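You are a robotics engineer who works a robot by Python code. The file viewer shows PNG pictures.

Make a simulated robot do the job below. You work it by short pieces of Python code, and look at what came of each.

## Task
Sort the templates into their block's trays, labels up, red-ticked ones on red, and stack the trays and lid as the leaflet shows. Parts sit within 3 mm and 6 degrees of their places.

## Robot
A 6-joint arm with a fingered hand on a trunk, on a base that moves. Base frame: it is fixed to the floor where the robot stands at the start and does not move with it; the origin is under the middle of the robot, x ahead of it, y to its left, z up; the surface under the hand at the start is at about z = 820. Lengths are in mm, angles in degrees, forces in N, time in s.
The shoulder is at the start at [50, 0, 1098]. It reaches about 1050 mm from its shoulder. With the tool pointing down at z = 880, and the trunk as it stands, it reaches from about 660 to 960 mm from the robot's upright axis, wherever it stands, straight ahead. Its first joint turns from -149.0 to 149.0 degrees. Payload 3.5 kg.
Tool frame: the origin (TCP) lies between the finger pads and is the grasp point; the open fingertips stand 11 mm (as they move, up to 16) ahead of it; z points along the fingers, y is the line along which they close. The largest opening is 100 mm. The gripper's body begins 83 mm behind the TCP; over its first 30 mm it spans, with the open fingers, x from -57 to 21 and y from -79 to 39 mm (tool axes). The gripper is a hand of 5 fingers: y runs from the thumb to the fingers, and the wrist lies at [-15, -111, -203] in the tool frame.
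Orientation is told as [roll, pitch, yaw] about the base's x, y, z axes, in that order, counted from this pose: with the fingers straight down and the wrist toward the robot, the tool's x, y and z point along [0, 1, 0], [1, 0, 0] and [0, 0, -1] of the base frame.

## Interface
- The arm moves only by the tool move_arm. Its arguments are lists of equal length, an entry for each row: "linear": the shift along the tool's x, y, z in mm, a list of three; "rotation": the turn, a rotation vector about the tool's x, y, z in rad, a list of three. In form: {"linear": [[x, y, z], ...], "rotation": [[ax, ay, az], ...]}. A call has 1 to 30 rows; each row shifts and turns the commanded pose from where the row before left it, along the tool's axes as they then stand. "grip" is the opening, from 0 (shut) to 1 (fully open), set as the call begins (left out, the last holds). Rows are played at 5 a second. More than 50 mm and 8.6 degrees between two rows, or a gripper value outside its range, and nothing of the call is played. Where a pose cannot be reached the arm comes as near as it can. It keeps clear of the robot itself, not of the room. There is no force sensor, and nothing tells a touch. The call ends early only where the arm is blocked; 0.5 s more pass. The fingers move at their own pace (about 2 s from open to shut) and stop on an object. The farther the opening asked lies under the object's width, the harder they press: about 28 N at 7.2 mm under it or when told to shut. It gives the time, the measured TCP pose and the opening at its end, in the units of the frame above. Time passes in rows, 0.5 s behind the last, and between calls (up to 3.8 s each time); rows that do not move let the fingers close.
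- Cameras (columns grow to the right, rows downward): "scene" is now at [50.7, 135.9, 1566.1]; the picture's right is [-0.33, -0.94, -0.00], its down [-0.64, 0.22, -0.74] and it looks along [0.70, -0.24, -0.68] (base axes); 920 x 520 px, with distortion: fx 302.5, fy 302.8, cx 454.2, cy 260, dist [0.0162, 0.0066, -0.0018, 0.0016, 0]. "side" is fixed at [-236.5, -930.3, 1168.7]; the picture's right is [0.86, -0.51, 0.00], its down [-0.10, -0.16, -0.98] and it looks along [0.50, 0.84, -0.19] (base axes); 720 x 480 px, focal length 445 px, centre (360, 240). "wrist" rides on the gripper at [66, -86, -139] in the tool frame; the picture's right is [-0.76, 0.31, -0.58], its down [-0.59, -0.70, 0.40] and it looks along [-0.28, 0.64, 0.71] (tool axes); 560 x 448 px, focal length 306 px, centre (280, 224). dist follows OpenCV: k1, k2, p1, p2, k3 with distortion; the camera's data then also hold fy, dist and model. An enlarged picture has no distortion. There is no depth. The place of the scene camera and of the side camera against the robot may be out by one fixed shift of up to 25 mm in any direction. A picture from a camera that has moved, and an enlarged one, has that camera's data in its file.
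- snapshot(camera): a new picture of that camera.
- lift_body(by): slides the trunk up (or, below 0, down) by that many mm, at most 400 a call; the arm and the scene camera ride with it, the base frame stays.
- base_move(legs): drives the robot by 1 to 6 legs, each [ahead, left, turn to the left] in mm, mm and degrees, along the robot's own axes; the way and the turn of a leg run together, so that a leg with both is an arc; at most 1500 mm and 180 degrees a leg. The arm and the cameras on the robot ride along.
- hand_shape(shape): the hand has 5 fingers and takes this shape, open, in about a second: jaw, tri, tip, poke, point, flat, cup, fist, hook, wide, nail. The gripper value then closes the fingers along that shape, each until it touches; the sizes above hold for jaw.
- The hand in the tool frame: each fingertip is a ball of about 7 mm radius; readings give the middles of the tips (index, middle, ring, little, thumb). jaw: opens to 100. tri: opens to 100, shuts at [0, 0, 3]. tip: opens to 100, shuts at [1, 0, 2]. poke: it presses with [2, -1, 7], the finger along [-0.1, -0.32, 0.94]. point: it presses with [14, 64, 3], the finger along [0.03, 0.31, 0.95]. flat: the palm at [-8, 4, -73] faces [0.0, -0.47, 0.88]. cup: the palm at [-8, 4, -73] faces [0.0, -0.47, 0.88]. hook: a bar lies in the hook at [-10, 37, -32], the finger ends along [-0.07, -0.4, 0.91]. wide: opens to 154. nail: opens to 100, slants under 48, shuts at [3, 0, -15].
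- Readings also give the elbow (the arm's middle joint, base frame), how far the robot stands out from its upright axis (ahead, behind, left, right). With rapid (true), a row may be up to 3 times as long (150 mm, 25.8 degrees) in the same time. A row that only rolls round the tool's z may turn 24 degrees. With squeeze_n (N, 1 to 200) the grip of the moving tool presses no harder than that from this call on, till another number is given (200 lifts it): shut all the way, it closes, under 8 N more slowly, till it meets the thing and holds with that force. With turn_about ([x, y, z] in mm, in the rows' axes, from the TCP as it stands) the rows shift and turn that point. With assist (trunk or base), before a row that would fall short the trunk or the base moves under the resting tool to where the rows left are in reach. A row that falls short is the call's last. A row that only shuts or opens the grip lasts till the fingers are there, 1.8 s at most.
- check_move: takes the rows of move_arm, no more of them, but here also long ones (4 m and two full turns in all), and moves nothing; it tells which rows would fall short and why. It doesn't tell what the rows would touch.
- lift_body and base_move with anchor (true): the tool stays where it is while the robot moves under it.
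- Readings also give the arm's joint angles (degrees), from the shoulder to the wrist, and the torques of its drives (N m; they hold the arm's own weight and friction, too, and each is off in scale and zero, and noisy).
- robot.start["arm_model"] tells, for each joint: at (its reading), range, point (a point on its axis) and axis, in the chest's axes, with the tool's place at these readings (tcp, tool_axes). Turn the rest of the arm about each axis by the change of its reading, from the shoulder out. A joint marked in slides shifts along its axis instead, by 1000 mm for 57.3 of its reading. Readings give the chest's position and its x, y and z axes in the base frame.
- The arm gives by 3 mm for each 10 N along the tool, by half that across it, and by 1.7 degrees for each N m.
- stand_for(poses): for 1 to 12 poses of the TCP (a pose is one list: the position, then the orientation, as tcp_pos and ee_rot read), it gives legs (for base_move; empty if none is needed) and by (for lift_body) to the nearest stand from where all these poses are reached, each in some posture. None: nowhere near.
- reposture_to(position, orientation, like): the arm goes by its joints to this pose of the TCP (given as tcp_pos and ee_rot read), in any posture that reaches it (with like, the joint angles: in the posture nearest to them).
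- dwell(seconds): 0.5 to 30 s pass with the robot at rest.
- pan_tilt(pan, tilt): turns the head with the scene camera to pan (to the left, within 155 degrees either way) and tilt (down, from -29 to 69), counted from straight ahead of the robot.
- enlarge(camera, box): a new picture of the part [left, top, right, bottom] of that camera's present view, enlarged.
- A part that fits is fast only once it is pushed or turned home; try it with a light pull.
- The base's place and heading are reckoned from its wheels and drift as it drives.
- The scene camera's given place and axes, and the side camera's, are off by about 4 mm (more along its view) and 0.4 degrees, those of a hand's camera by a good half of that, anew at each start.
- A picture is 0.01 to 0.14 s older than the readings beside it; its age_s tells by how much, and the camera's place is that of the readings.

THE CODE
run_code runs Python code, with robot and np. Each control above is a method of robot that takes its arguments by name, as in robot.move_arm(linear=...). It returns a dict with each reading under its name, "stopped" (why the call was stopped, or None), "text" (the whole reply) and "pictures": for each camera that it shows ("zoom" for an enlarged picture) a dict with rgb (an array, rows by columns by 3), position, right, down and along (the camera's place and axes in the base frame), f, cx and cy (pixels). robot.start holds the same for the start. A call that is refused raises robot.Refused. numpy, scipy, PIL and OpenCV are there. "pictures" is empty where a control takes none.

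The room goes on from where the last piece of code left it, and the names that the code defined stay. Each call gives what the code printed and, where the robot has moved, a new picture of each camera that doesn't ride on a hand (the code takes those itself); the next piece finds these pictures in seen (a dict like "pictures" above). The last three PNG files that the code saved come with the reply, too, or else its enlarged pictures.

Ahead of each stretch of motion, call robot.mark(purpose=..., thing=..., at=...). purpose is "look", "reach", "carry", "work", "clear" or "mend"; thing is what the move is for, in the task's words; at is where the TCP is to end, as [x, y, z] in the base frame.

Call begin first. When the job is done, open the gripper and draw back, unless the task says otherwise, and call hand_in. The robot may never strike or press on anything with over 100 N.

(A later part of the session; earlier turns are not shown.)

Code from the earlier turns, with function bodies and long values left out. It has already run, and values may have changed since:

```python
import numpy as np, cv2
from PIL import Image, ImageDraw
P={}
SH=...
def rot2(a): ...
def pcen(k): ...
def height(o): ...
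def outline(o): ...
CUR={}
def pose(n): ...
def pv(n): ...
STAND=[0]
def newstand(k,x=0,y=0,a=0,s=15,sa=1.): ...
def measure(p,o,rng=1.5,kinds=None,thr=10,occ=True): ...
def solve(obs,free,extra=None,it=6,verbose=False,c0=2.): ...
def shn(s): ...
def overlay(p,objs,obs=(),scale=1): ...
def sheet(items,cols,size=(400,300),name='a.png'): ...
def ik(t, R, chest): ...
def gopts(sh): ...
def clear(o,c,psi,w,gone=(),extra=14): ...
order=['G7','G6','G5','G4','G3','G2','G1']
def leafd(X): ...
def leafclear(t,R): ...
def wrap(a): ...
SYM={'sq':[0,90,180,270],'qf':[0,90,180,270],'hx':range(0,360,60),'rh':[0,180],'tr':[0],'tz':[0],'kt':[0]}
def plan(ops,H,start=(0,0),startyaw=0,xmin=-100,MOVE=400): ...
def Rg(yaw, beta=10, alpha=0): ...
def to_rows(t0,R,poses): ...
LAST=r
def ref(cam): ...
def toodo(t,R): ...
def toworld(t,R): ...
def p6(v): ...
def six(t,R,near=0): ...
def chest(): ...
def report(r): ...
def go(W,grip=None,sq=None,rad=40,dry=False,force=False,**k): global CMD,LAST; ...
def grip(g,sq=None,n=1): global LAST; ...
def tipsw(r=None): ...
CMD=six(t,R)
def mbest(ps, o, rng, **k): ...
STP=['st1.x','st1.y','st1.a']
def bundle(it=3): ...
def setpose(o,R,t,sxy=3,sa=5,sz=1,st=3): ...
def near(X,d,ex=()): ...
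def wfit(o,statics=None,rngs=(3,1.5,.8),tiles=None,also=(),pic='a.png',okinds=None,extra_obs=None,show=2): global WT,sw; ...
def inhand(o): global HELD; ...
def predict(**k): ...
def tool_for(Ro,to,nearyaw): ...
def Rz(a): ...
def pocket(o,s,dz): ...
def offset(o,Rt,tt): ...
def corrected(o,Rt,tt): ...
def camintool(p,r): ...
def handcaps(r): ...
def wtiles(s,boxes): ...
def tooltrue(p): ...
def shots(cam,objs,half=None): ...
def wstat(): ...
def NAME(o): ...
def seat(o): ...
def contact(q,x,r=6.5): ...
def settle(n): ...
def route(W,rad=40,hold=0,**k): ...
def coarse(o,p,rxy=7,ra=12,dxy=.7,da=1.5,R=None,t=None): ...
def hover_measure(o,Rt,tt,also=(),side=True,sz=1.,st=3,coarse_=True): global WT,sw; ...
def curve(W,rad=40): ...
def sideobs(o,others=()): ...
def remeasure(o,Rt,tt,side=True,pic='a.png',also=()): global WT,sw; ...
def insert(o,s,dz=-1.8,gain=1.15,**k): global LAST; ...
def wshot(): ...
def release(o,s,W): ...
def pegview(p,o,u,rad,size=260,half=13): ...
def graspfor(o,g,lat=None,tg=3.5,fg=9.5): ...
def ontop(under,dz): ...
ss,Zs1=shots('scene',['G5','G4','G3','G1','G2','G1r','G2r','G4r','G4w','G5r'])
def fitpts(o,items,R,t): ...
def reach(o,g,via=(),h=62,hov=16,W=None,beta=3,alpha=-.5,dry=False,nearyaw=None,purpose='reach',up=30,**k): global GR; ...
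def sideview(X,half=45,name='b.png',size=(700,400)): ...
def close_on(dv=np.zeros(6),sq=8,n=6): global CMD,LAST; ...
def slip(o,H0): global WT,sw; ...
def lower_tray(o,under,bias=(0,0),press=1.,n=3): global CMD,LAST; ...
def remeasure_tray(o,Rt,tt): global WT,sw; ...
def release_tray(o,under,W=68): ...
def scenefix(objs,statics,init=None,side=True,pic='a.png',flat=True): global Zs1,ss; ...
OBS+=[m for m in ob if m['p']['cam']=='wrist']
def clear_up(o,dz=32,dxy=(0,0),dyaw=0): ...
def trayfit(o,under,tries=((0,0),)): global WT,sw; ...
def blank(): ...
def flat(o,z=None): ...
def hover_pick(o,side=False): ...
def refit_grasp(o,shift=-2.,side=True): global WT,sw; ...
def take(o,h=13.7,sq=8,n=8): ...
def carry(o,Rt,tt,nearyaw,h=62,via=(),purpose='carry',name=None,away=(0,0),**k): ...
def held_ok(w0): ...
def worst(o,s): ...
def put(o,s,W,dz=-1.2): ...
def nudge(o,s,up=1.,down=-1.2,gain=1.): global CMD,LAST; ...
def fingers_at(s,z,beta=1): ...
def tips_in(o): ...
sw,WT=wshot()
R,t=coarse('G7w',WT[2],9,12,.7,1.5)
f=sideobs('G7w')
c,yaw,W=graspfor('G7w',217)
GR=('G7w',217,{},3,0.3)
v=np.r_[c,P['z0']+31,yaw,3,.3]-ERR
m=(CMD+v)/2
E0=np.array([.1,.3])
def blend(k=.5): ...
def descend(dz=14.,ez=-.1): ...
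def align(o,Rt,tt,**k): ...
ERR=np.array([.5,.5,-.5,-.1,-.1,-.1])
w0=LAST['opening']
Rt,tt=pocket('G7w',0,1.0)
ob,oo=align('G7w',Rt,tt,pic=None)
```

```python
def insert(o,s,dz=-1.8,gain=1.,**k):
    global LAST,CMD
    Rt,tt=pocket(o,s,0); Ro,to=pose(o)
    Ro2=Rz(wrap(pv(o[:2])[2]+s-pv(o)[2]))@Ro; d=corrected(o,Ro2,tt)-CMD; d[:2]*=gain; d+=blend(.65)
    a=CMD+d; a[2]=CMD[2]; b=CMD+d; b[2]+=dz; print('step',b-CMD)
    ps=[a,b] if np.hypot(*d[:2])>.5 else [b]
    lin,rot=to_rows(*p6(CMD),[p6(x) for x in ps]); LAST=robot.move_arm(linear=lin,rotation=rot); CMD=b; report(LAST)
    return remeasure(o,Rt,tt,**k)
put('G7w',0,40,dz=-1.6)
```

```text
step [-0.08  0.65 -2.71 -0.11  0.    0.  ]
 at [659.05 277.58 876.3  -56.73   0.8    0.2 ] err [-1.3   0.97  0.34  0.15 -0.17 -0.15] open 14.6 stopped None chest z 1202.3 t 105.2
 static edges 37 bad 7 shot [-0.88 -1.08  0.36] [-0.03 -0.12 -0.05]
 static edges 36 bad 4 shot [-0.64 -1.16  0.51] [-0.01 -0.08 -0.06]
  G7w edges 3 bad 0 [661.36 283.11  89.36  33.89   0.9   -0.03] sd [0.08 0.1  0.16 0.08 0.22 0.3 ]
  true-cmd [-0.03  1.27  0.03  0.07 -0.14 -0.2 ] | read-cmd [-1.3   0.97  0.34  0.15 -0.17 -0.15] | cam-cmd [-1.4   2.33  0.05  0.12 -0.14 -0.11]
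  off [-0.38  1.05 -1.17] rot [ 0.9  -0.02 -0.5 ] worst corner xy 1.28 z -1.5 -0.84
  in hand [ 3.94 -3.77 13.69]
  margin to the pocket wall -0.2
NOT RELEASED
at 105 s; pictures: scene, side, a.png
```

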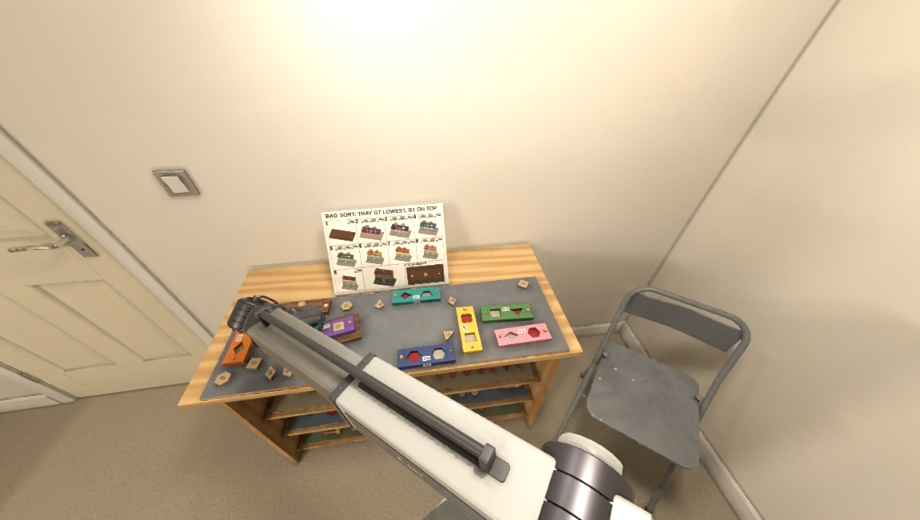

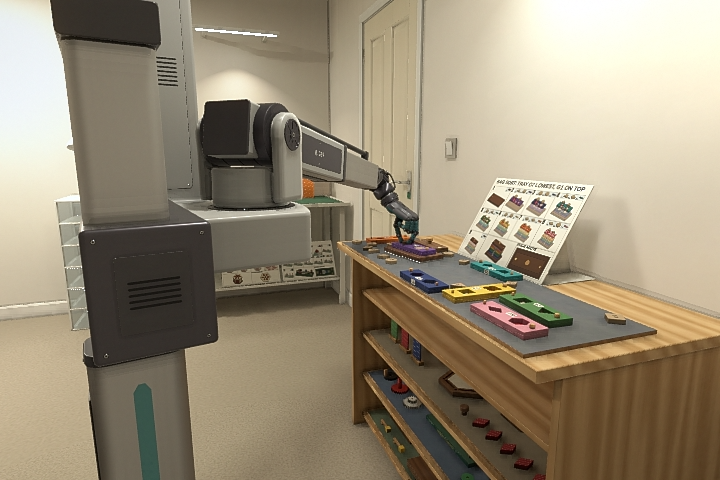

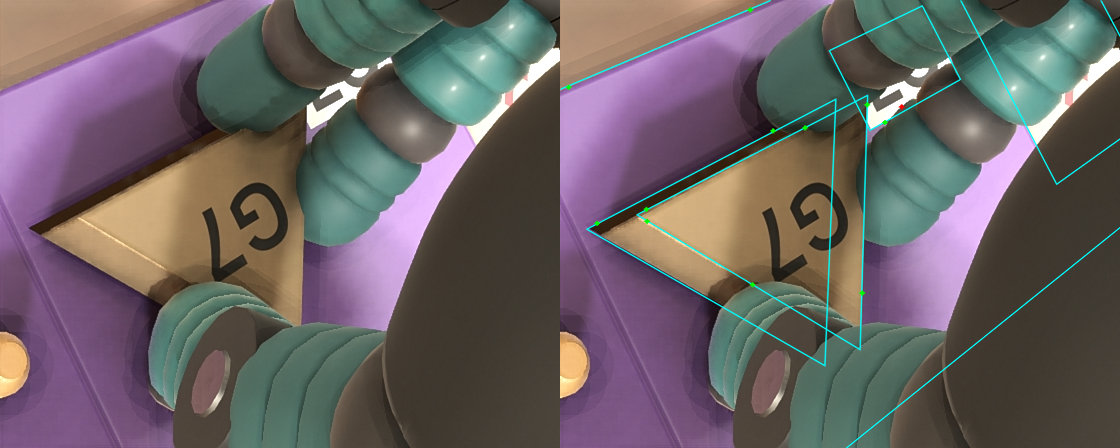

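```python
def put(o,s,W,dz=-1.5):
    ob,oo=insert(o,s,dz=dz,pic=None); m=worst(o,s); z=pose(o)[1][2]-pocket(o,s,0)[1][2]; print('  margin to the pocket wall',round(m,2))
    if m>0.05 or (m>-.4 and z<-.7): release(o,s,W); return True
    Image.fromarray(np.hstack([overlay(WT[5],[],[],1),overlay(WT[5],[o,o[:2]],ob+oo,1)])).save('a.png'); print('NOT RELEASED')
release('G7w',0,40)
```

```text
at [659.25 277.48 876.   -56.73   0.8    0.2 ] err [-1.1   0.87  0.04  0.15 -0.17 -0.15] open 39.8 stopped None chest z 1202.2 t 107.9
 tips [[8.5, 26.7, 4.2], [-8.5, 27.5, 4.3], [0.9, -26.1, 2.7]]
 static edges 38 bad 3 shot [-0.14 -0.82  0.31] [-0.05  0.03 -0.06]
  G7w edges 3 bad 0 [662.21 280.94  90.12  23.44  -0.9    1.6 ] sd [0.1  0.1  0.13 0.08 0.23 0.32]
  true-cmd [-0.12  1.26 -0.13  0.13 -0.24 -0.14] | read-cmd [-1.1   0.87  0.04  0.15 -0.17 -0.15] | cam-cmd [-1.17  2.26 -0.25  0.11 -0.15 -0.05]
  off [ 0.64 -0.78  0.37] rot [-0.9   1.6  -0.01] worst corner xy 1.01 z -0.22 0.9
at 108 s; pictures: scene, side, a.png
```

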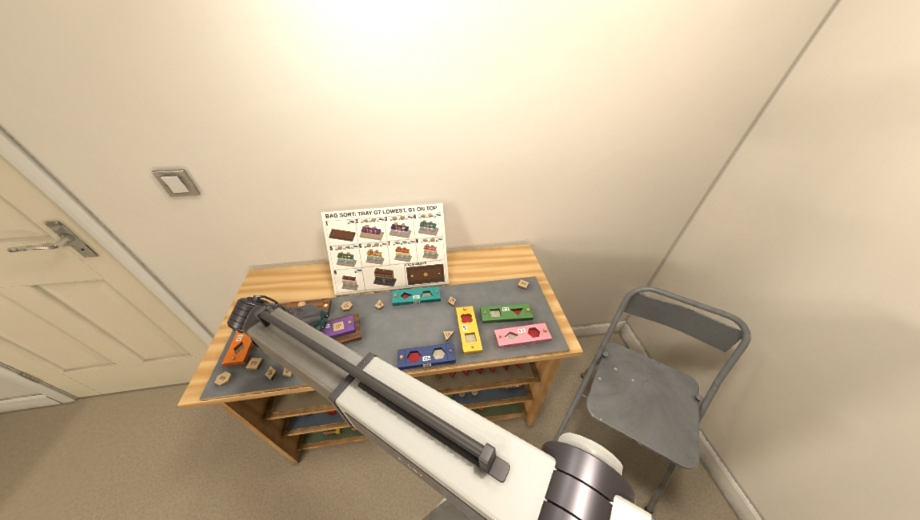

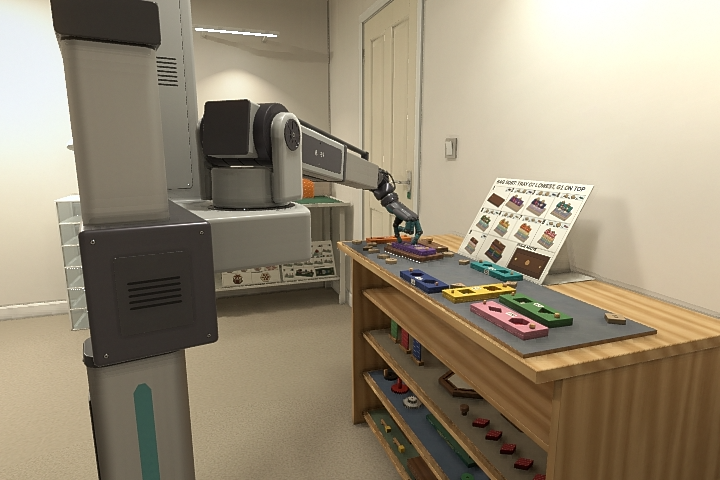

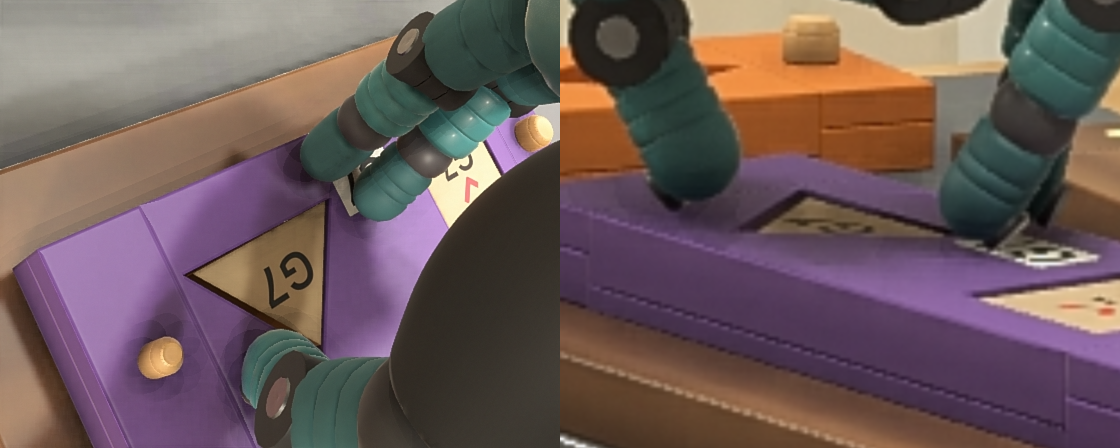

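```python
blank(); seat('G7w'); flat('G7',19)
def toolspheres(W):
    h=W/2+7.5; ft=np.array([[9,h,4],[-9,h,4],[-24,-16,-41],[-33,-16,-49],[0,-h-1,3]],float); caps=[]
    for i,f in enumerate(ft):
        if i==4: pts=[f,f+[0,-9,-19],(f+[0,-9,-19])*.5+np.array([0,-30,-95])*.5,np.array([0,-25,-95.])]; rad=[8,11,15,18]
        elif i<2: pts=[f,f+[0,7,-16],f*.4+np.array([f[0],55,-60])*.6,np.array([f[0],45,-80.])]; rad=[7,8,11,12]
        else: pts=[f,np.array([f[0]-8,35,-50.]),np.array([f[0]-10,40,-85.])]; rad=[8,11,12]
        for a,b,ra,rb in zip(pts,pts[1:],rad,rad[1:]):
            for s in np.linspace(0,1,4): caps.append(np.r_[a+(b-a)*s,ra+(rb-ra)*s])
    caps+=[[-15,10,-100,36],[-15,-25,-115,36],[-40,-20,-110,24],[-15,-68,-148,50],[-15,-111,-203,58],[70,-92,-146,28]]
    return np.array(caps,float)
def boxd(X,c,half):
    return np.linalg.norm(np.maximum(abs(X-c)-half,0),axis=1)
def stackclear(v,n,W=45):
    t,R=p6(v); S=toolspheres(W); X=t+S[:,:3]@R.T; top=P['z0']+19+16*n
    d=np.minimum(boxd(X,np.array([660,245,(P['z0']+top)/2]),np.array([29,85,(top-P['z0'])/2])),boxd(X,np.array([659.3,245.3,P['z0']+9.5]),np.array([50,100,9.5])))
    for y in (171.5,318.5): d=np.minimum(d,boxd(X,np.array([660,y,top+4]),np.array([4,4,4.5])))
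    return (d-S[:,3]).min()
def buildops2(rest):
    ops=[]; gone=['G7']; bx,by,ba=660,244.7,90
    for T in rest:
        lev=order.index(T)
        if T in CUR and pv(T)[3]<5:
            tx,ty,ta=pv(T)[:3]
            ops.append([dict(o=T,g=g,s=0,nm='',pick=(tx,ty,842,wrap(ta+g)),place=(bx,by,861+16*lev,wrap(ba+g)),pen=0) for g in (90,270)])
        gone.append(T)
        for o in (T+'r',T+'w'):
            if o not in CUR: continue
            x,y,a=pv(o)[:3]; L=[]
            for g,c,w,nm in gopts(SH[o]):
                pc=np.array([x,y])+rot2(a)@c; cl=clear(o,pc,a+g,w,gone,10)[0]; sc=stackclear([*pc,842,a+g,3,0],lev+1,w+13)
                if cl<1.5 or sc<10: continue
                for s in SYM[SH[o]]:
                    if abs(wrap(2*(g+s)))<20: continue
                    qc=np.array([bx,by])+rot2(ba)@(pcen(o)+rot2(s)@c)
                    L.append(dict(o=o,g=g,s=s,nm=f'{nm} cl{cl:.0f} st{sc:.0f}',pick=(*pc,842,wrap(a+g)),place=(*qc,877+16*lev,wrap(ba+s+g)),pen=(60 if nm=='thumbvertex' else 0)+(30 if cl<6 else 0)))
            ops.append(L); gone.append(o)
    tx,ty,ta=pv('lid')[:3]
    ops.append([dict(o='lid',g=g,s=0,nm='st%.0f'%stackclear([tx,ty,842,ta+g,3,0],7,72),pick=(tx,ty,842,wrap(ta+g)),place=(bx,by,973,wrap(ba+g)),pen=0) for g in (90,270)])
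    return ops
def feas(p,ST,zs=None):
    big=abs(p[3])>165; zs=(0,25) if big else (0,45)
    ok=np.ones(len(ST),bool); R=Rg(p[3],10 if big else 3,3 if big else 0)
    for dz in zs:
        t=np.array(p[:3])+[0,0,dz]; s=ik(t,R,ST)
        ok&=(s[:,0]>492)&(s[:,0]<800)&(s[:,4]>-112.5)&(s[:,4]<-15)&(abs(s[:,5])<166)
        if leafclear(t,R)<12: ok[:]=False
    return ok,wrap(p[3]+s[:,1])
ops=buildops2(order[1:]); PL=plan(ops,1202,start=(-41,-101),startyaw=-55)
```

```text
H 1202 cost 2458
G6  270 0 [482. -32. 842. 169.] [  20. -160.] -> [660. 245. 877.   0.] [  20. -160.]
G6r flat cl28 st21 30 240 [541. 202. 842.  18.] [  20. -160.] -> [660. 208. 893.   0.] [  20. -160.]
G6w flat cl6 st150 30 240 [608. 530. 842.  19.] [  20. -160.] -> [660. 282. 893.   0.] [  20. -160.]
G5  90 0 [724. -60. 842. -12.] [  20. -160.] -> [ 660.  245.  893. -180.] [  20. -160.]
G5r kite cl45 st31 301 0 [722.  71. 842. -72.] [-20.  60.] -> [662. 202. 909.  31.] [-20.  60.]
G5w flat cl2 st26 270 0 [ 572.  359.  842. -101.] [-20.  60.] -> [660. 282. 909.   0.] [-20.  60.]
G4  270 0 [ 547. -330.  842.  -15.] [-20.  60.] -> [660. 245. 909.   0.] [-20.  60.]
G4r nest cl2 st176 323 0 [ 537. -120.  842.  -92.] [-20.  60.] -> [660. 214. 925.  53.] [-20.  60.]
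G4w flat cl153 st467 180 90 [ 647. -450.  842.  -48.] [-20.  60.] -> [660. 282. 925.   0.] [-20.  60.]
G3  270 0 [ 531. -186.  842.   79.] [-20.  60.] -> [660. 245. 925.   0.] [-20.  60.]
G3r flat cl24 st31 0 270 [691. 411. 842.  -5.] [-20.  60.] -> [660. 208. 941.   0.] [-20.  60.]
G3w flat cl19 st61 180 90 [629. 454. 842. -23.] [-20.  60.] -> [660. 282. 941.   0.] [-20.  60.]
G2  270 0 [732. 493. 842.  79.] [-20.  60.] -> [660. 245. 941.   0.] [-20.  60.]
G2r flat cl174 st189 303 0 [ 662. -172.  842.  -61.] [-20.  60.] -> [658. 211. 957.  34.] [-20.  60.]
G2w flat cl46 st25 56 180 [584. 404. 842.  60.] [-20.  60.] -> [658. 279. 957. -34.] [-20.  60.]
G1  270 0 [ 452. -340.  842.  -10.] [-20.  60.] -> [660. 245. 957.   0.] [-20.  60.]
G1r flat cl20 st22 90 300 [760. 180. 842. 110.] [-20.  60.] -> [660. 208. 973. 120.] [-20.  60.]
G1w flat cl40 st21 123 180 [552. 268. 842.  89.] [-20.  60.] -> [658. 285. 973.  34.] [-20.  60.]
lid st-2 270 0 [794. 319. 842. -11.] [-20.  60.] -> [660. 245. 973.   0.] [-20.  60.]
at 108 s; pictures: a.png
```

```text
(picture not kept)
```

```python
def drive(x,y,mark=None):
    global LAST,CMD
    ch=chest(); d=np.array([x,y])-ch[:2]; t0,R0c=toodo(*p6(CMD)); od0=np.array(LAST['chest position'])
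    LAST=robot.base_move(legs=[[float(d[0]),float(d[1]),0]]); print(LAST['stopped'],LAST['robot x, y, heading'],LAST['chest position'],LAST['tcp_pos'],LAST['ee_rot'])
    k=STAND[0]; newstand(k+1,P[f'st{k}.x'],P[f'st{k}.y'],P[f'st{k}.a']); STP.extend(f'st{k+1}.{c}' for c in 'xya')
def reloc(objs):
    global CMD,ss,Zs1
    ss,Zs1=shots('scene',objs)
    for rng in (5,2.5,1):
        o1=[m for k in objs for m in measure(Zs1[k],k,rng)]; solve(o1,STP[-3:]+shn(ss))
    solve(o1,STP[-3:]+shn(ss),verbose=True); print('drift',np.array([P[k] for k in STP[-3:]]))
    wfit(None,statics=near(np.array(LAST['tcp_pos']),300),pic=None,rngs=(3,1.5,.8))
    v=six(*tooltrue(WT[0]),CMD[3]); print('tool',v,'shift',v-CMD); return o1,v
robot.mark(purpose='clear',thing=NAME('G7w'),at=[650,250,935])
go([CMD+[0,0,35,0,0,0],CMD+[-25,-15,60,20,2,0]],rad=20,last=.6); C0=CMD.copy()
robot.mark(purpose='reach',thing='tray G6',at=[482,-32,842])
drive(20,-160)
o1,v=reloc(['G6','G5','G4','G3','G1','G2r','G4r','G4w','G5r']); blank()
```

```text
5 rows r 685..749 j6 -87..-79 j7 79..99 leaflet 168
 at [634.77 262.05 937.1  -36.63   2.8    0.1 ] err [-0.58  0.44  1.14  0.25 -0.17 -0.25] open 40.5 stopped None chest z 1202.2 t 109.4
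None [19.8, -158.9, 0.2] [20.4, -157.1, 1200.9] [697.2, 201.4, 935.5] [-2.9, 0.2, -36.9]
edges 115 median 0.26 out 0.01
drift [ 0.09 -1.72  0.08]
 static edges 37 bad 3 shot [-1.47 -1.   -0.75] [ 0.17 -0.06  0.13]
tool [698.15 202.86 936.   -36.85   3.1    0.28] shift [ 62.8  -58.74   0.04   0.04   0.13  -0.08]
at 111 s; pictures: scene, side, a.png
```

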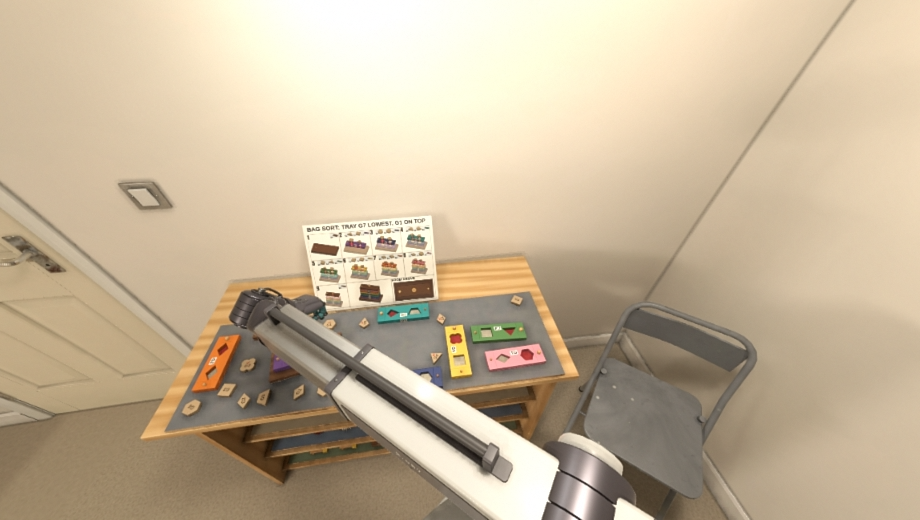

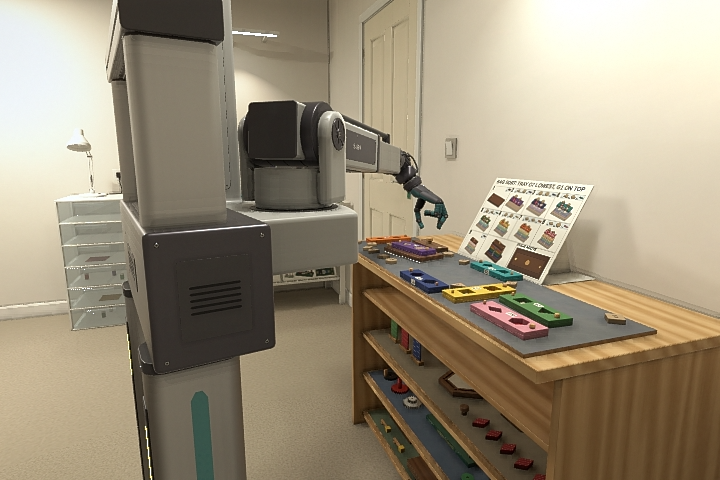

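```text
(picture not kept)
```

```python
OBS+=o1
CMD[:2]=v[:2]-E0; CMD[3]=v[3]+.05
c,yaw,W=graspfor('G6',270,tg=5,fg=7); print(c,yaw,W)
for b,a in ((3,0),(6,0),(6,2),(10,0),(10,3)):
    print(b,a,[ik(*p6([*c,z,yaw,b,a]),chest())[0][[0,4,5]] for z in (842,870,900)])
ERR=np.array([.1,.3,-.5,0,0,0])
S=reach('G6',270,h=55,hov=22,beta=6,alpha=1,tg=5,fg=7,dry=True,up=0,nearyaw=169); print(S[::3])
```

```text
[480.83 -31.61] 168.71498641606058 70.54544438392583
3 0 [array([ 552.87, -106.89, -157.75]), array([ 545.64, -109.59, -156.89]), array([ 539.41, -112.55, -155.91])]
6 0 [array([ 548.95, -106.21, -159.95]), array([ 541.67, -108.9 , -159.  ]), array([ 535.39, -111.86, -157.92])]
6 2 [array([ 541.52, -104.47, -160.  ]), array([ 534.34, -107.21, -159.07]), array([ 528.19, -110.22, -158.03])]
10 0 [array([ 544.26, -105.42, -162.94]), array([ 536.87, -108.1 , -161.87]), array([ 530.48, -111.03, -160.66])]
10 3 [array([ 533.05, -102.79, -163.16]), array([ 525.8 , -105.54, -162.13]), array([ 519.59, -108.56, -160.97])]
grasp [480.83 -31.61] 168.71498641606058 opening 70.5
29 rows r 501..674 j6 -109..-45 j7 -159..76 leaflet 137
[[694.42 198.65 935.3  -33.37   3.02   0.36]
 [671.06 173.44 931.04 -11.28   3.35   0.43]
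 [646.89 147.36 926.64  11.58   3.68   0.51]
 [622.72 121.29 922.23  34.44   4.02   0.58]
 [598.55  95.21 917.83  57.3    4.36   0.65]
 [574.38  69.13 913.42  80.15   4.7    0.72]
 [550.21  43.05 909.02 103.01   5.03   0.79]
 [526.04  16.97 904.61 125.87   5.37   0.87]
 [501.87  -9.11 900.16 148.72   5.71   0.94]
 [480.73 -31.91 878.24 168.71   6.     1.  ]]
at 111 s; pictures: none, as the robot has not moved
```

```python
reach('G6',270,h=55,hov=22,beta=4,alpha=.5,tg=5,fg=7,up=0,nearyaw=169)
ob=hover_pick('G6',side=True); print(LAST['fingertips'],LAST['opening'])
# the filled tray G7 is now in view
ss,Zs1=shots('scene',['G7']); sheet([(Zs1['G7'],'G7',110,[],[])],1,(700,400),'b.png')
```

```text
grasp [480.83 -31.61] 168.71498641606058 opening 70.5
29 rows r 503..674 j6 -110..-45 j7 -158..76 leaflet 137
 at [478.83 -32.59 863.3  168.38   4.1    0.6 ] err [-1.9  -0.68  0.44 -0.34  0.1   0.1 ] open 70.8 stopped None chest z 1201.2 t 117.2
 static edges 11 bad 0 shot [-0.28  0.05  0.32] [0.04 0.07 0.01]
  G6 edges 17 bad 3 [ 482.35  -31.88 -101.38    0.      0.      0.  ] sd [0.05 0.05 0.05 0.   0.   0.  ]
  true-cmd [-1.06 -0.34  0.   -0.37  0.04  0.15] | read-cmd [-1.9  -0.68  0.44 -0.34  0.1   0.1 ] | cam-cmd [-0.33  0.3   0.7  -0.42  0.04  0.05]
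[[9.2, 42.3, 3.6], [-9.4, 42.0, 4.7], [-23.9, -16.7, -40.6], [-33.2, -15.4, -49.7], [-0.3, -42.6, 2.6]] 70.8
at 117 s; pictures: scene, side, a.png, b.png
```

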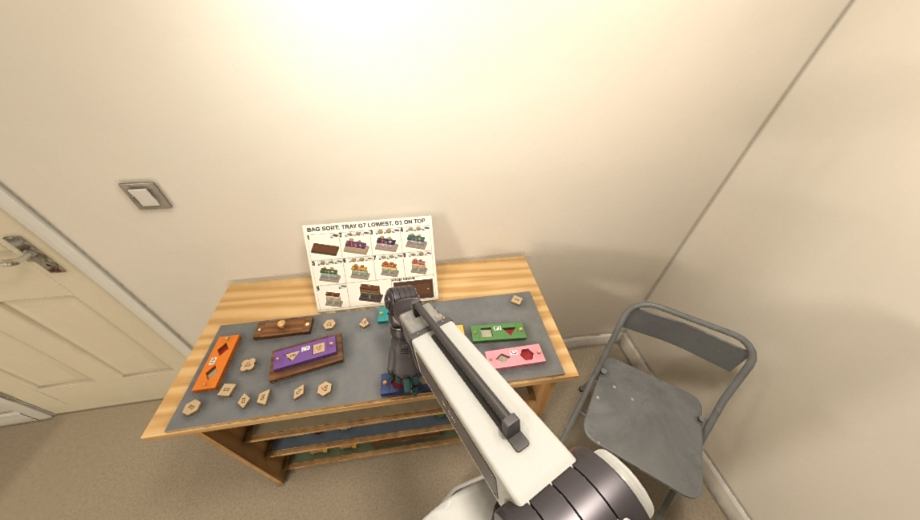

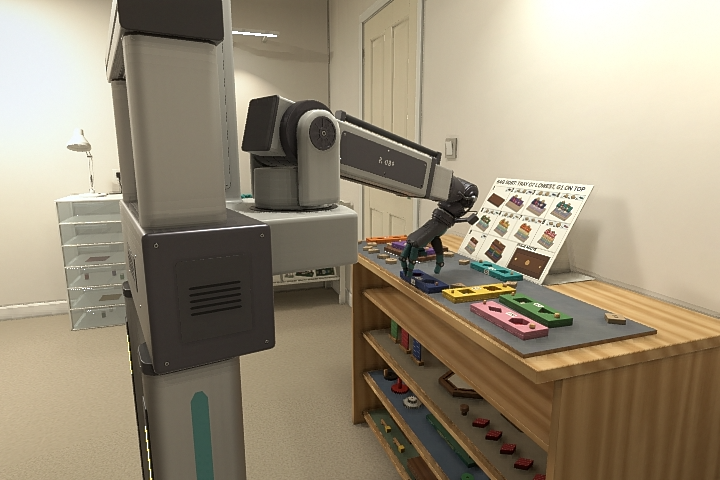

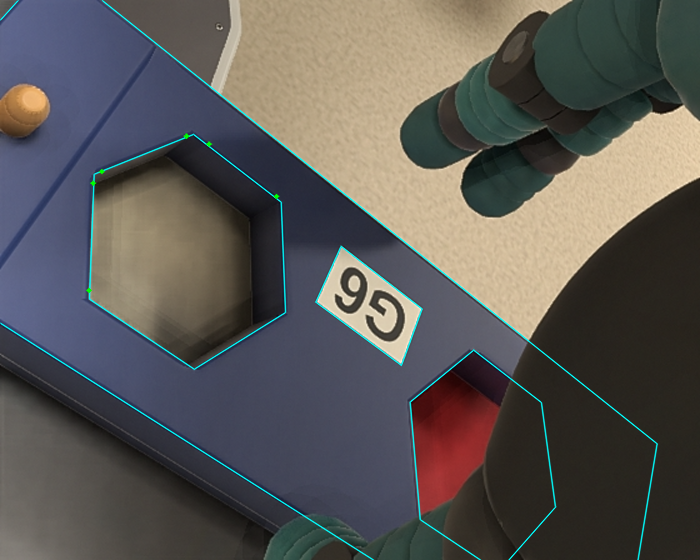

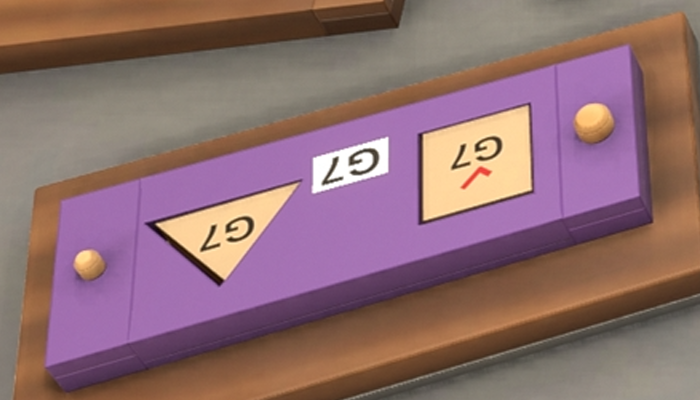

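```python
ob,oo=take('G6',13.3,200,7)
```

```text
step [  0.24   0.25 -21.1    0.28  -0.04  -0.15]
3 rows r 546..552 j6 -108..-106 j7 -159..-158 leaflet 209
 at [479.23 -32.79 840.1  168.88   3.9    0.5 ] err [-1.75 -1.12 -1.66 -0.12 -0.06  0.15] open 70.8 stopped None chest z 1201.2 t 118.3
 static edges 23 bad 5 shot [ 0.56 -0.15 -0.83] [ 0.08 -0.02  0.02]
  true-cmd [-1.12 -1.37 -0.62 -0.16  0.04  0.3 ] | read-cmd [-1.75 -1.12 -1.66 -0.12 -0.06  0.15] | cam-cmd [-1.42 -1.88 -1.54 -0.11  0.04  0.34]
  to grasp [-0.87 -1.48] height 12.78
 at [478.73 -33.39 841.4  168.88   4.     0.9 ] err [-2.25 -1.72 -1.03 -0.12  0.04  0.55] open 44.7 stopped None chest z 1201.2 t 120.7
 tips [[8.0, 30.4, 4.0], [-8.7, 30.3, 4.6], [0.8, -36.1, 3.7]]
 static edges 7 bad 0 shot [-0.14  0.19 -0.14] [0.01 0.   0.01]
 static edges 8 bad 0 shot [-0.14  0.19 -0.19] [-0.   -0.01  0.02]
  G6 edges 14 bad 3 [ 482.96  -32.11 -101.87    0.34    0.1     0.63] sd [0.07 0.06 0.07 0.04 0.04 0.08]
  true-cmd [-0.97 -1.53 -0.54 -0.14  0.03  0.51] | read-cmd [-2.25 -1.72 -1.03 -0.12  0.04  0.55] | cam-cmd [-0.25 -1.19 -0.08 -0.18 -0.02  0.46]
  in hand [-0.72 -2.49 13.31]
  tips in part [[9.8, -33.0, 7.8], [-6.9, -33.1, 8.4], [1.8, 33.4, 10.4]]
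at 121 s; pictures: scene, side, a.png
```

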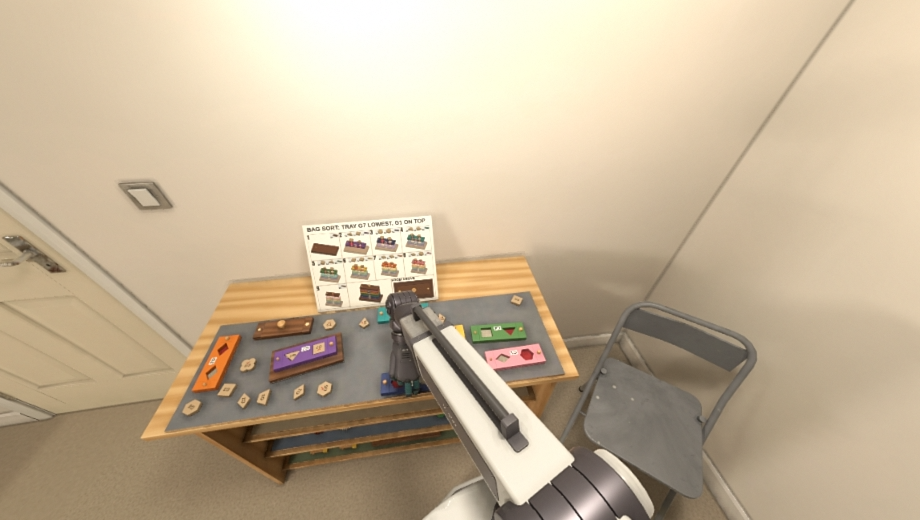

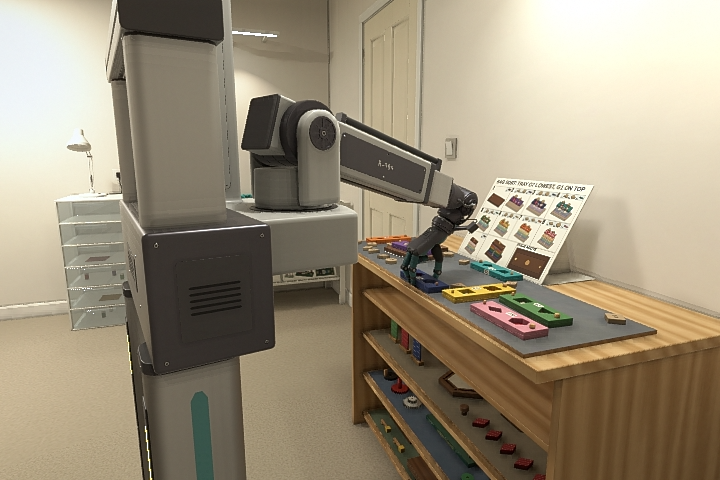

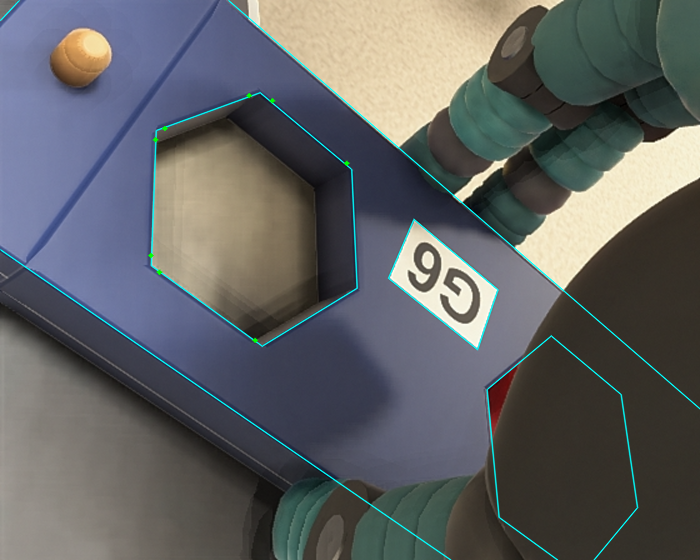

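```python
def obstacles(ex):
    O=[]
    for k in CUR:
        if k in ex: continue
        R,t=pose(k); h=height(k); q=outline(k); half=np.r_[np.abs(q).max(0),h/2]; O.append((k,R,t+R@[0,0,h/2],half))
        if k not in SH:
            if k=='lid': O.append(('knob',R,t+R@[0,0,h+12],np.array([13,13,12.])))
            else:
                for u in (-73.5,73.5): O.append((k+'peg',R,t+R@[u,0,h+4.2],np.array([5.5,5.5,4.3])))
    return O
def pathclear(S,held=None,W=45,skip=(0,0)):
    O=obstacles([held]); out=[]
    if held:
        q=outline(held); pts=np.vstack([np.linspace(a,b,12) for a,b in zip(q,np.roll(q,-1,0))]+[[[u,0] for u in (-73.5,0,73.5)]]*(held not in SH)); pts=np.c_[pts,np.zeros(len(pts))]
    TS=toolspheres(W)
    for v in S[skip[0]:len(S)-skip[1]]:
        t,R=p6(v); X=t+TS[:,:3]@R.T; rad=TS[:,3]
        if held: Y=(pts@HELD[1].T+HELD[2])@R.T+t; X=np.vstack([X,Y]); rad=np.r_[rad,np.zeros(len(Y))]
        out.append(min([((boxd((X-c)@Ro,0,half)-rad).min(),k) for k,Ro,c,half in O]+[((leafd(X)-rad).min(),'leaflet')]))
    m=min(out); print('  least clearance %.1f to %s at row %d'%(m[0],m[1],out.index(m)+skip[0]),[int(o[0]) for o in out]); return m[0]
def carry_tray(o,under,nearyaw,via,up=30,hov=15,step=32,dry=False,minc=5,rad=25):
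    global w0
    Rt,tt=ontop(under,hov); v=tool_for(Rt,tt,nearyaw)-ERR; w0=LAST['opening']
    Wp=[CMD+[0,0,up,0,0,0]]+[np.array([*x[:2],P['z0']+13.3+x[2],x[3],v[4],v[5]]) for x in via]+[v+[0,0,9,0,0,0],v]
    S=go(Wp,rad=rad,step=step,astep=7,dry=True); c=pathclear(S,o,58,(2,0))
    if dry: return S
    assert c>minc
    robot.mark(purpose='carry',thing=NAME(o),at=toodo(v[:3]-[0,0,hov],np.eye(3))[0].round(1).tolist())
    go(Wp,rad=rad,step=step,astep=7,hold=1); held_ok(w0); return hover_measure(o,Rt,tt)
ERR=np.array([0,.3,-.5,0,0,0])
S=carry_tray('G6','G7',0,[(560,10,40,110),(630,90,52,35)],up=32,dry=True)
```

```text
27 rows r 511..640 j6 -108..-43 j7 -158..48 leaflet 149
  least clearance 7.0 to G7peg at row 26 [25, 27, 30, 35, 42, 48, 55, 61, 55, 51, 47, 43, 41, 41, 39, 38, 35, 29, 18, 12, 11, 17, 17, 14, 6]
at 121 s; pictures: none, as the robot has not moved
```

```python
H0=HELD
ob,oo=carry_tray('G6','G7',0,[(560,10,40,110),(630,90,55,35)],up=32); print('slip',HELD[2]-H0[2])
```

```text
27 rows r 511..640 j6 -108..-44 j7 -158..48 leaflet 149
  least clearance 7.0 to G7peg at row 26 [25, 27, 30, 35, 42, 48, 55, 61, 55, 51, 48, 44, 42, 42, 41, 39, 37, 31, 21, 14, 13, 18, 17, 14, 6]
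27 rows r 511..640 j6 -108..-44 j7 -158..48 leaflet 149
 at [659.96 245.95 891.8    0.88   4.2    1.4 ] err [-3.03  0.01 -0.28  0.01  0.19 -0.1 ] open 44.1 stopped None chest z 1201.6 t 126.5
 static edges 26 bad 1 shot [ 0.02 -0.56  0.24] [0.05 0.09 0.03]
 static edges 27 bad 0 shot [-0.48 -0.7   0.33] [ 0.07 -0.01  0.02]
  G6 edges 15 bad 1 [657.73 244.5   90.88  49.09  -0.38  -0.06] sd [0.06 0.08 0.07 0.04 0.04 0.08]
  true-cmd [-2.61  0.88 -1.04 -0.05  0.29 -0.08] | read-cmd [-3.03  0.01 -0.28  0.01  0.19 -0.1 ] | cam-cmd [-2.96  0.69 -1.16 -0.04  0.32 -0.17]
  off [-2.44 -0.04 -0.98] rot [-0.38 -0.05  0.74] worst corner xy 3.56 z -1.57 -0.39
  in hand [-1.25 -2.34 13.79]
slip [-0.53  0.15  0.48]
at 127 s; pictures: scene, side, a.png, b.png
```

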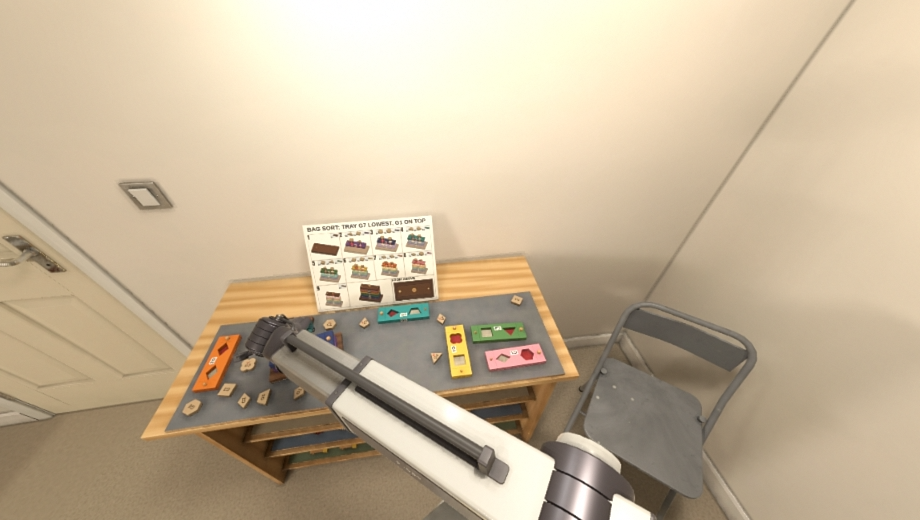

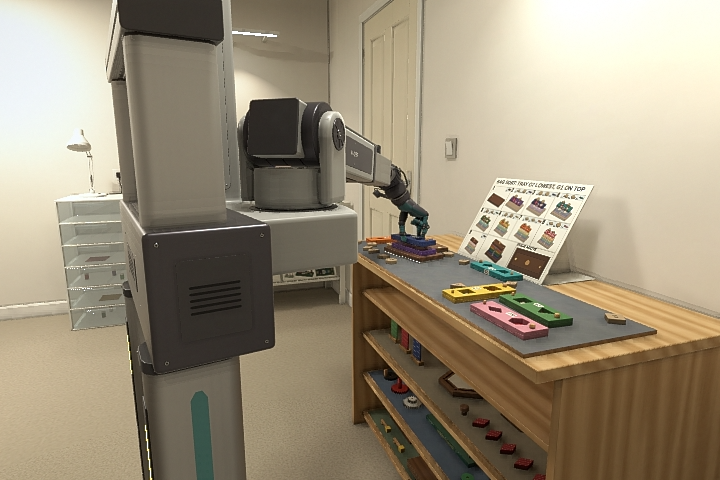

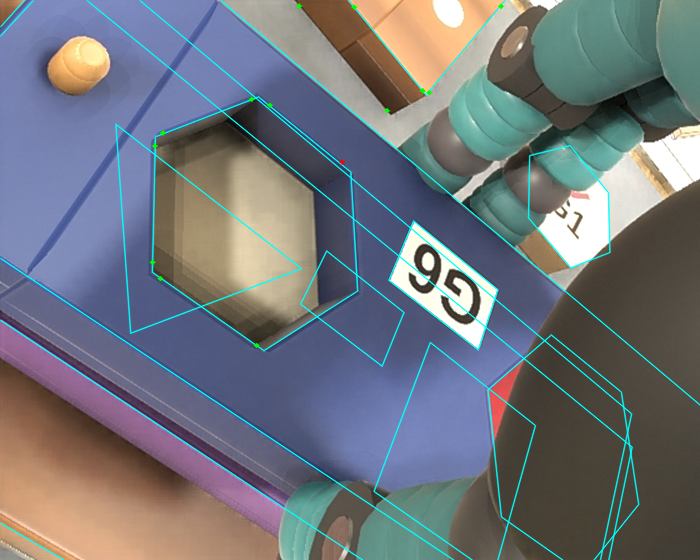

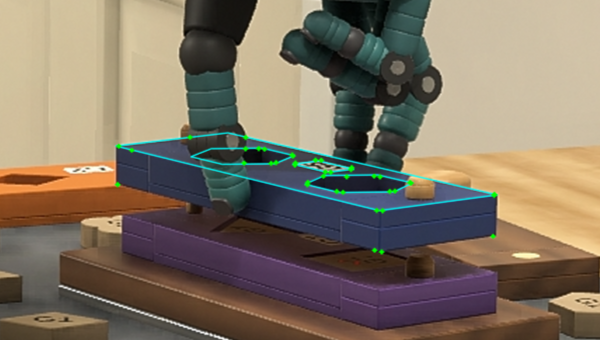

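```python
def align_tray(o,under,dz=9.5):
    Rt,tt=ontop(under,dz); v=corrected(o,Rt,tt)+blend(.6); print('step',v-CMD); go([v],hold=2); return remeasure_tray(o,Rt,tt)
def lower_tray(o,under,press=1.2):
    global LAST,CMD
    Rt,tt=ontop(under,0); v=corrected(o,Rt,tt)+blend(.7); print('step',v-CMD)
    ps=[v+[0,0,z,0,0,0] for z in (8.5,5,1.5,-press)]
    lin,rot=to_rows(*p6(CMD),[p6(x) for x in ps]); LAST=robot.move_arm(linear=lin,rotation=rot); CMD=ps[-1]; report(LAST)
    return remeasure_tray(o,Rt,tt)
def tray_state(o,under):
    Rt,tt=ontop(under,0); Ro,to=pose(o); e=np.array([[-73.5,0,0],[73.5,0,0]]); d=(e@Ro.T+to)-(e@Rt.T+tt); print('  at pegs',d.round(2).tolist()); return d
align_tray('G6','G7'); d=tray_state('G6','G7'); assert np.abs(d[:,:2]).max()<2
lower_tray('G6','G7'); d=tray_state('G6','G7')
```

```text
step [ 1.4   0.15 -4.51 -0.73 -0.38  0.05]
1 rows r 641..641 j6 -57..-57 j7 49..49 leaflet 146
 at [662.66 245.15 885.6   -0.12   3.8    1.6 ] err [-1.73 -0.93 -1.97 -0.27  0.17  0.05] open 44.1 stopped None chest z 1201.6 t 127.6
 static edges 25 bad 2 shot [ 0.1  -0.27 -0.55] [-0.1   0.07  0.01]
 static edges 24 bad 2 shot [-0.23 -0.44 -0.57] [-0.07  0.    0.01]
  G6 edges 15 bad 1 [659.73 243.78  90.03  44.25   0.09   0.05] sd [0.06 0.08 0.07 0.04 0.04 0.08]
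  true-cmd [-1.99 -0.12 -1.31 -0.17  0.17  0.03] | read-cmd [-1.73 -0.93 -1.97 -0.27  0.17  0.05] | cam-cmd [-2.37 -0.79 -1.54 -0.18  0.21  0.1 ]
  off [-0.44 -0.76 -0.31] rot [ 0.09  0.05 -0.1 ] worst corner xy 1.01 z -0.47 -0.16
  in hand [-1.27 -2.29 13.84]
  at pegs [[-0.58, -0.76, 9.07], [-0.31, -0.76, 9.3]]
step [-0.2   0.66 -9.19  0.1   0.09 -0.05]
 at [662.86 246.35 877.     0.18   3.9    1.3 ] err [-1.33 -0.4  -0.18 -0.07  0.18 -0.2 ] open 42.7 stopped None chest z 1201.6 t 128.7
 static edges 24 bad 1 shot [ 0.26 -0.46  0.04] [0.06 0.14 0.  ]
 static edges 23 bad 0 shot [ 0.3  -0.35  0.02] [ 0.04  0.15 -0.  ]
  G6 edges 14 bad 0 [660.47 244.28  89.9   35.65   0.28   0.29] sd [0.06 0.08 0.07 0.04 0.04 0.08]
  true-cmd [-1.28 -0.47  0.2  -0.06  0.07 -0.05] | read-cmd [-1.33 -0.4  -0.18 -0.07  0.18 -0.2 ] | cam-cmd [-1.44 -1.02  0.58 -0.1   0.14 -0.15]
  off [ 0.29 -0.27  0.58] rot [ 0.28  0.3  -0.24] worst corner xy 0.76 z 0.02 1.15
  in hand [-1.11 -2.11 13.53]
  at pegs [[-0.01, -0.27, 0.23], [0.6, -0.27, 0.94]]
at 129 s; pictures: scene, side, b.png
```

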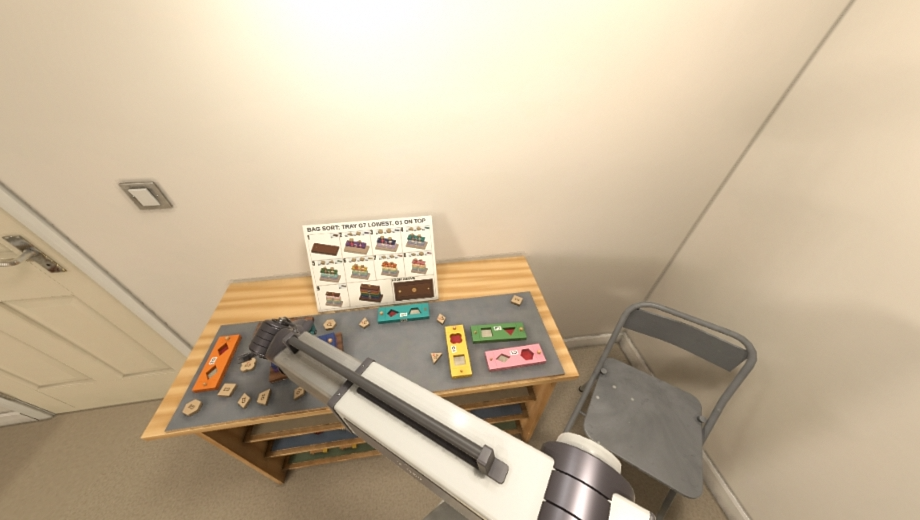

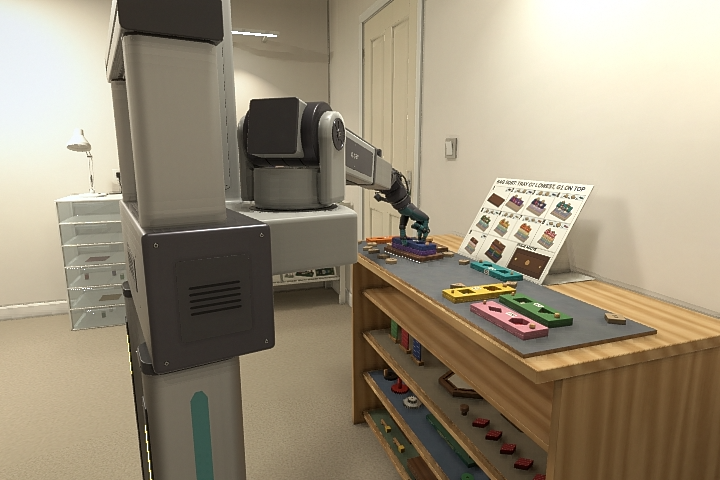

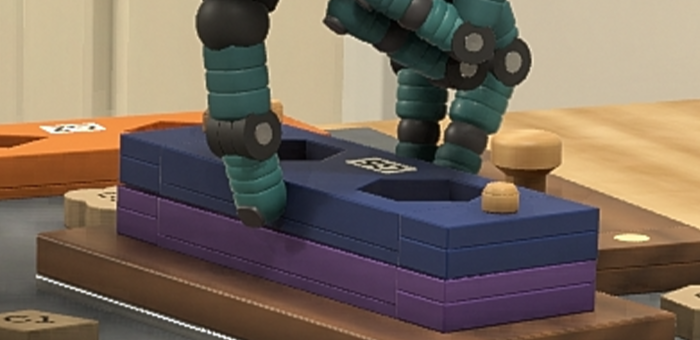

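```python
E0=np.array([-1.2,-.2])
def leave_tray(o,under,dz=36,dxy=(0,0),dyaw=0):
    robot.mark(purpose='clear',thing=NAME(o),at=toodo(CMD[:3]+[*dxy,dz],np.eye(3))[0].round(1).tolist())
    grip(84); assert LAST['opening']>76
    go([CMD+[0,0,dz*.75,0,0,0],CMD+[*dxy,dz,dyaw,0,0]],rad=8,step=30,last=.9)
    R,t=ontop(under,0); setpose(o,R,t,1,1,1,1); f=sideobs(o)
    ob,oo=wfit(o,rngs=(2,1.2,.8),extra_obs=f,pic=None); d=tray_state(o,under); sheet([(f.p,o,110,[],[])],1,(700,340),'b.png')
    assert np.abs(d[:,2]).max()<.8 and np.abs(d[:,:2]).max()<1.6 and len(f(.5))>=5,'tray not seated'
    flat(o,pv(under)[3]+height(under)); return ob+oo
def reach(o,g,via=(),h=62,hov=18,W=None,beta=3,alpha=0.3,dry=False,nearyaw=None,purpose='reach',up=30,minc=3,rad=35,off=(0,0),**k):
    global GR
    c,yaw,W0=graspfor(o,g,**k); W=W or W0; GR=(o,g,k,beta,alpha)
    if nearyaw is not None: yaw=nearyaw+wrap(yaw-nearyaw)
    zb=P['z0']+pv(o)[3]
    v=np.r_[c,zb+12.0+hov,yaw,beta,alpha]-ERR; u=CMD.copy(); u[2]=max(CMD[2]+up,P['z0']+h+13); ov=v.copy(); ov[2]=max(P['z0']+h+13,v[2]+10); ov[:2]+=off
    print('grasp',c,yaw,'opening',round(W,1)); Wp=([u] if u[2]>CMD[2]+1 else [])+list(via)+[ov,v]
    S=go(Wp,rad=rad,dry=True); cl=pathclear(S,None,W,(1 if up else 0,0))
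    if dry: return S
    assert cl>minc
    robot.mark(purpose=purpose,thing=NAME(o),at=toodo(np.r_[c,zb+13],np.eye(3))[0].round(1).tolist())
    return go(Wp,grip=W,rad=rad,hold=1)
leave_tray('G6','G7',40)
ERR=np.array([-1.2,-.2,-.7,-.1,.1,0])
reach('G6r',30,h=72,hov=18,up=0,fg=7.5); ob=hover_pick('G6r')
```

```text
at [663.16 246.25 876.9    0.08   3.9    1.3 ] err [-1.03 -0.5  -0.28 -0.17  0.18 -0.2 ] open 79.9 stopped None chest z 1201.6 t 130.5
 tips [[9.2, 49.8, 2.2], [-8.7, 49.3, 3.6], [-1.3, -50.2, 3.0]]
2 rows r 637..641 j6 -59..-57 j7 47..49 leaflet 147
 at [661.76 246.75 917.8    0.08   3.9    1.3 ] err [-2.43  0.    0.62 -0.17  0.18 -0.2 ] open 79.6 stopped None chest z 1201.6 t 131.3
 static edges 34 bad 1 shot [-0.28 -1.05  0.16] [ 0.06  0.01 -0.05]
  G6 edges 18 bad 3 [660.88 244.49  89.89  35.04   0.05   0.06] sd [0.06 0.08 0.05 0.03 0.04 0.09]
  at pegs [[0.38, -0.05, -0.08], [1.02, -0.05, 0.04]]
grasp [543.94 202.44] 18.10975364338924 opening 46.2
6 rows r 504..618 j6 -58..-43 j7 32..45 leaflet 174
  least clearance 9.3 to G6r at row 5 [24, 24, 30, 47, 22, 9]
6 rows r 504..618 j6 -58..-43 j7 32..45 leaflet 174
 at [545.32 199.5  858.7   18.08   2.9    0.3 ] err [ 0.18 -3.15 -0.36 -0.13  0.    0.  ] open 46.4 stopped None chest z 1201.6 t 133.1
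 static edges 42 bad 1 shot [-1.31 -0.83  0.2 ] [-0.01  0.01 -0.02]
  G6r edges 8 bad 1 [541.39 201.82 -11.81   0.     0.     0.  ] sd [0.08 0.08 0.21 0.   0.   0.  ]
  true-cmd [-0.2  -1.75 -0.98 -0.15  0.08 -0.03] | read-cmd [ 0.18 -3.15 -0.36 -0.13  0.    0.  ] | cam-cmd [-0.28 -3.3  -0.26 -0.16  0.22 -0.04]
at 133 s; pictures: scene, side, b.png, a.png
```

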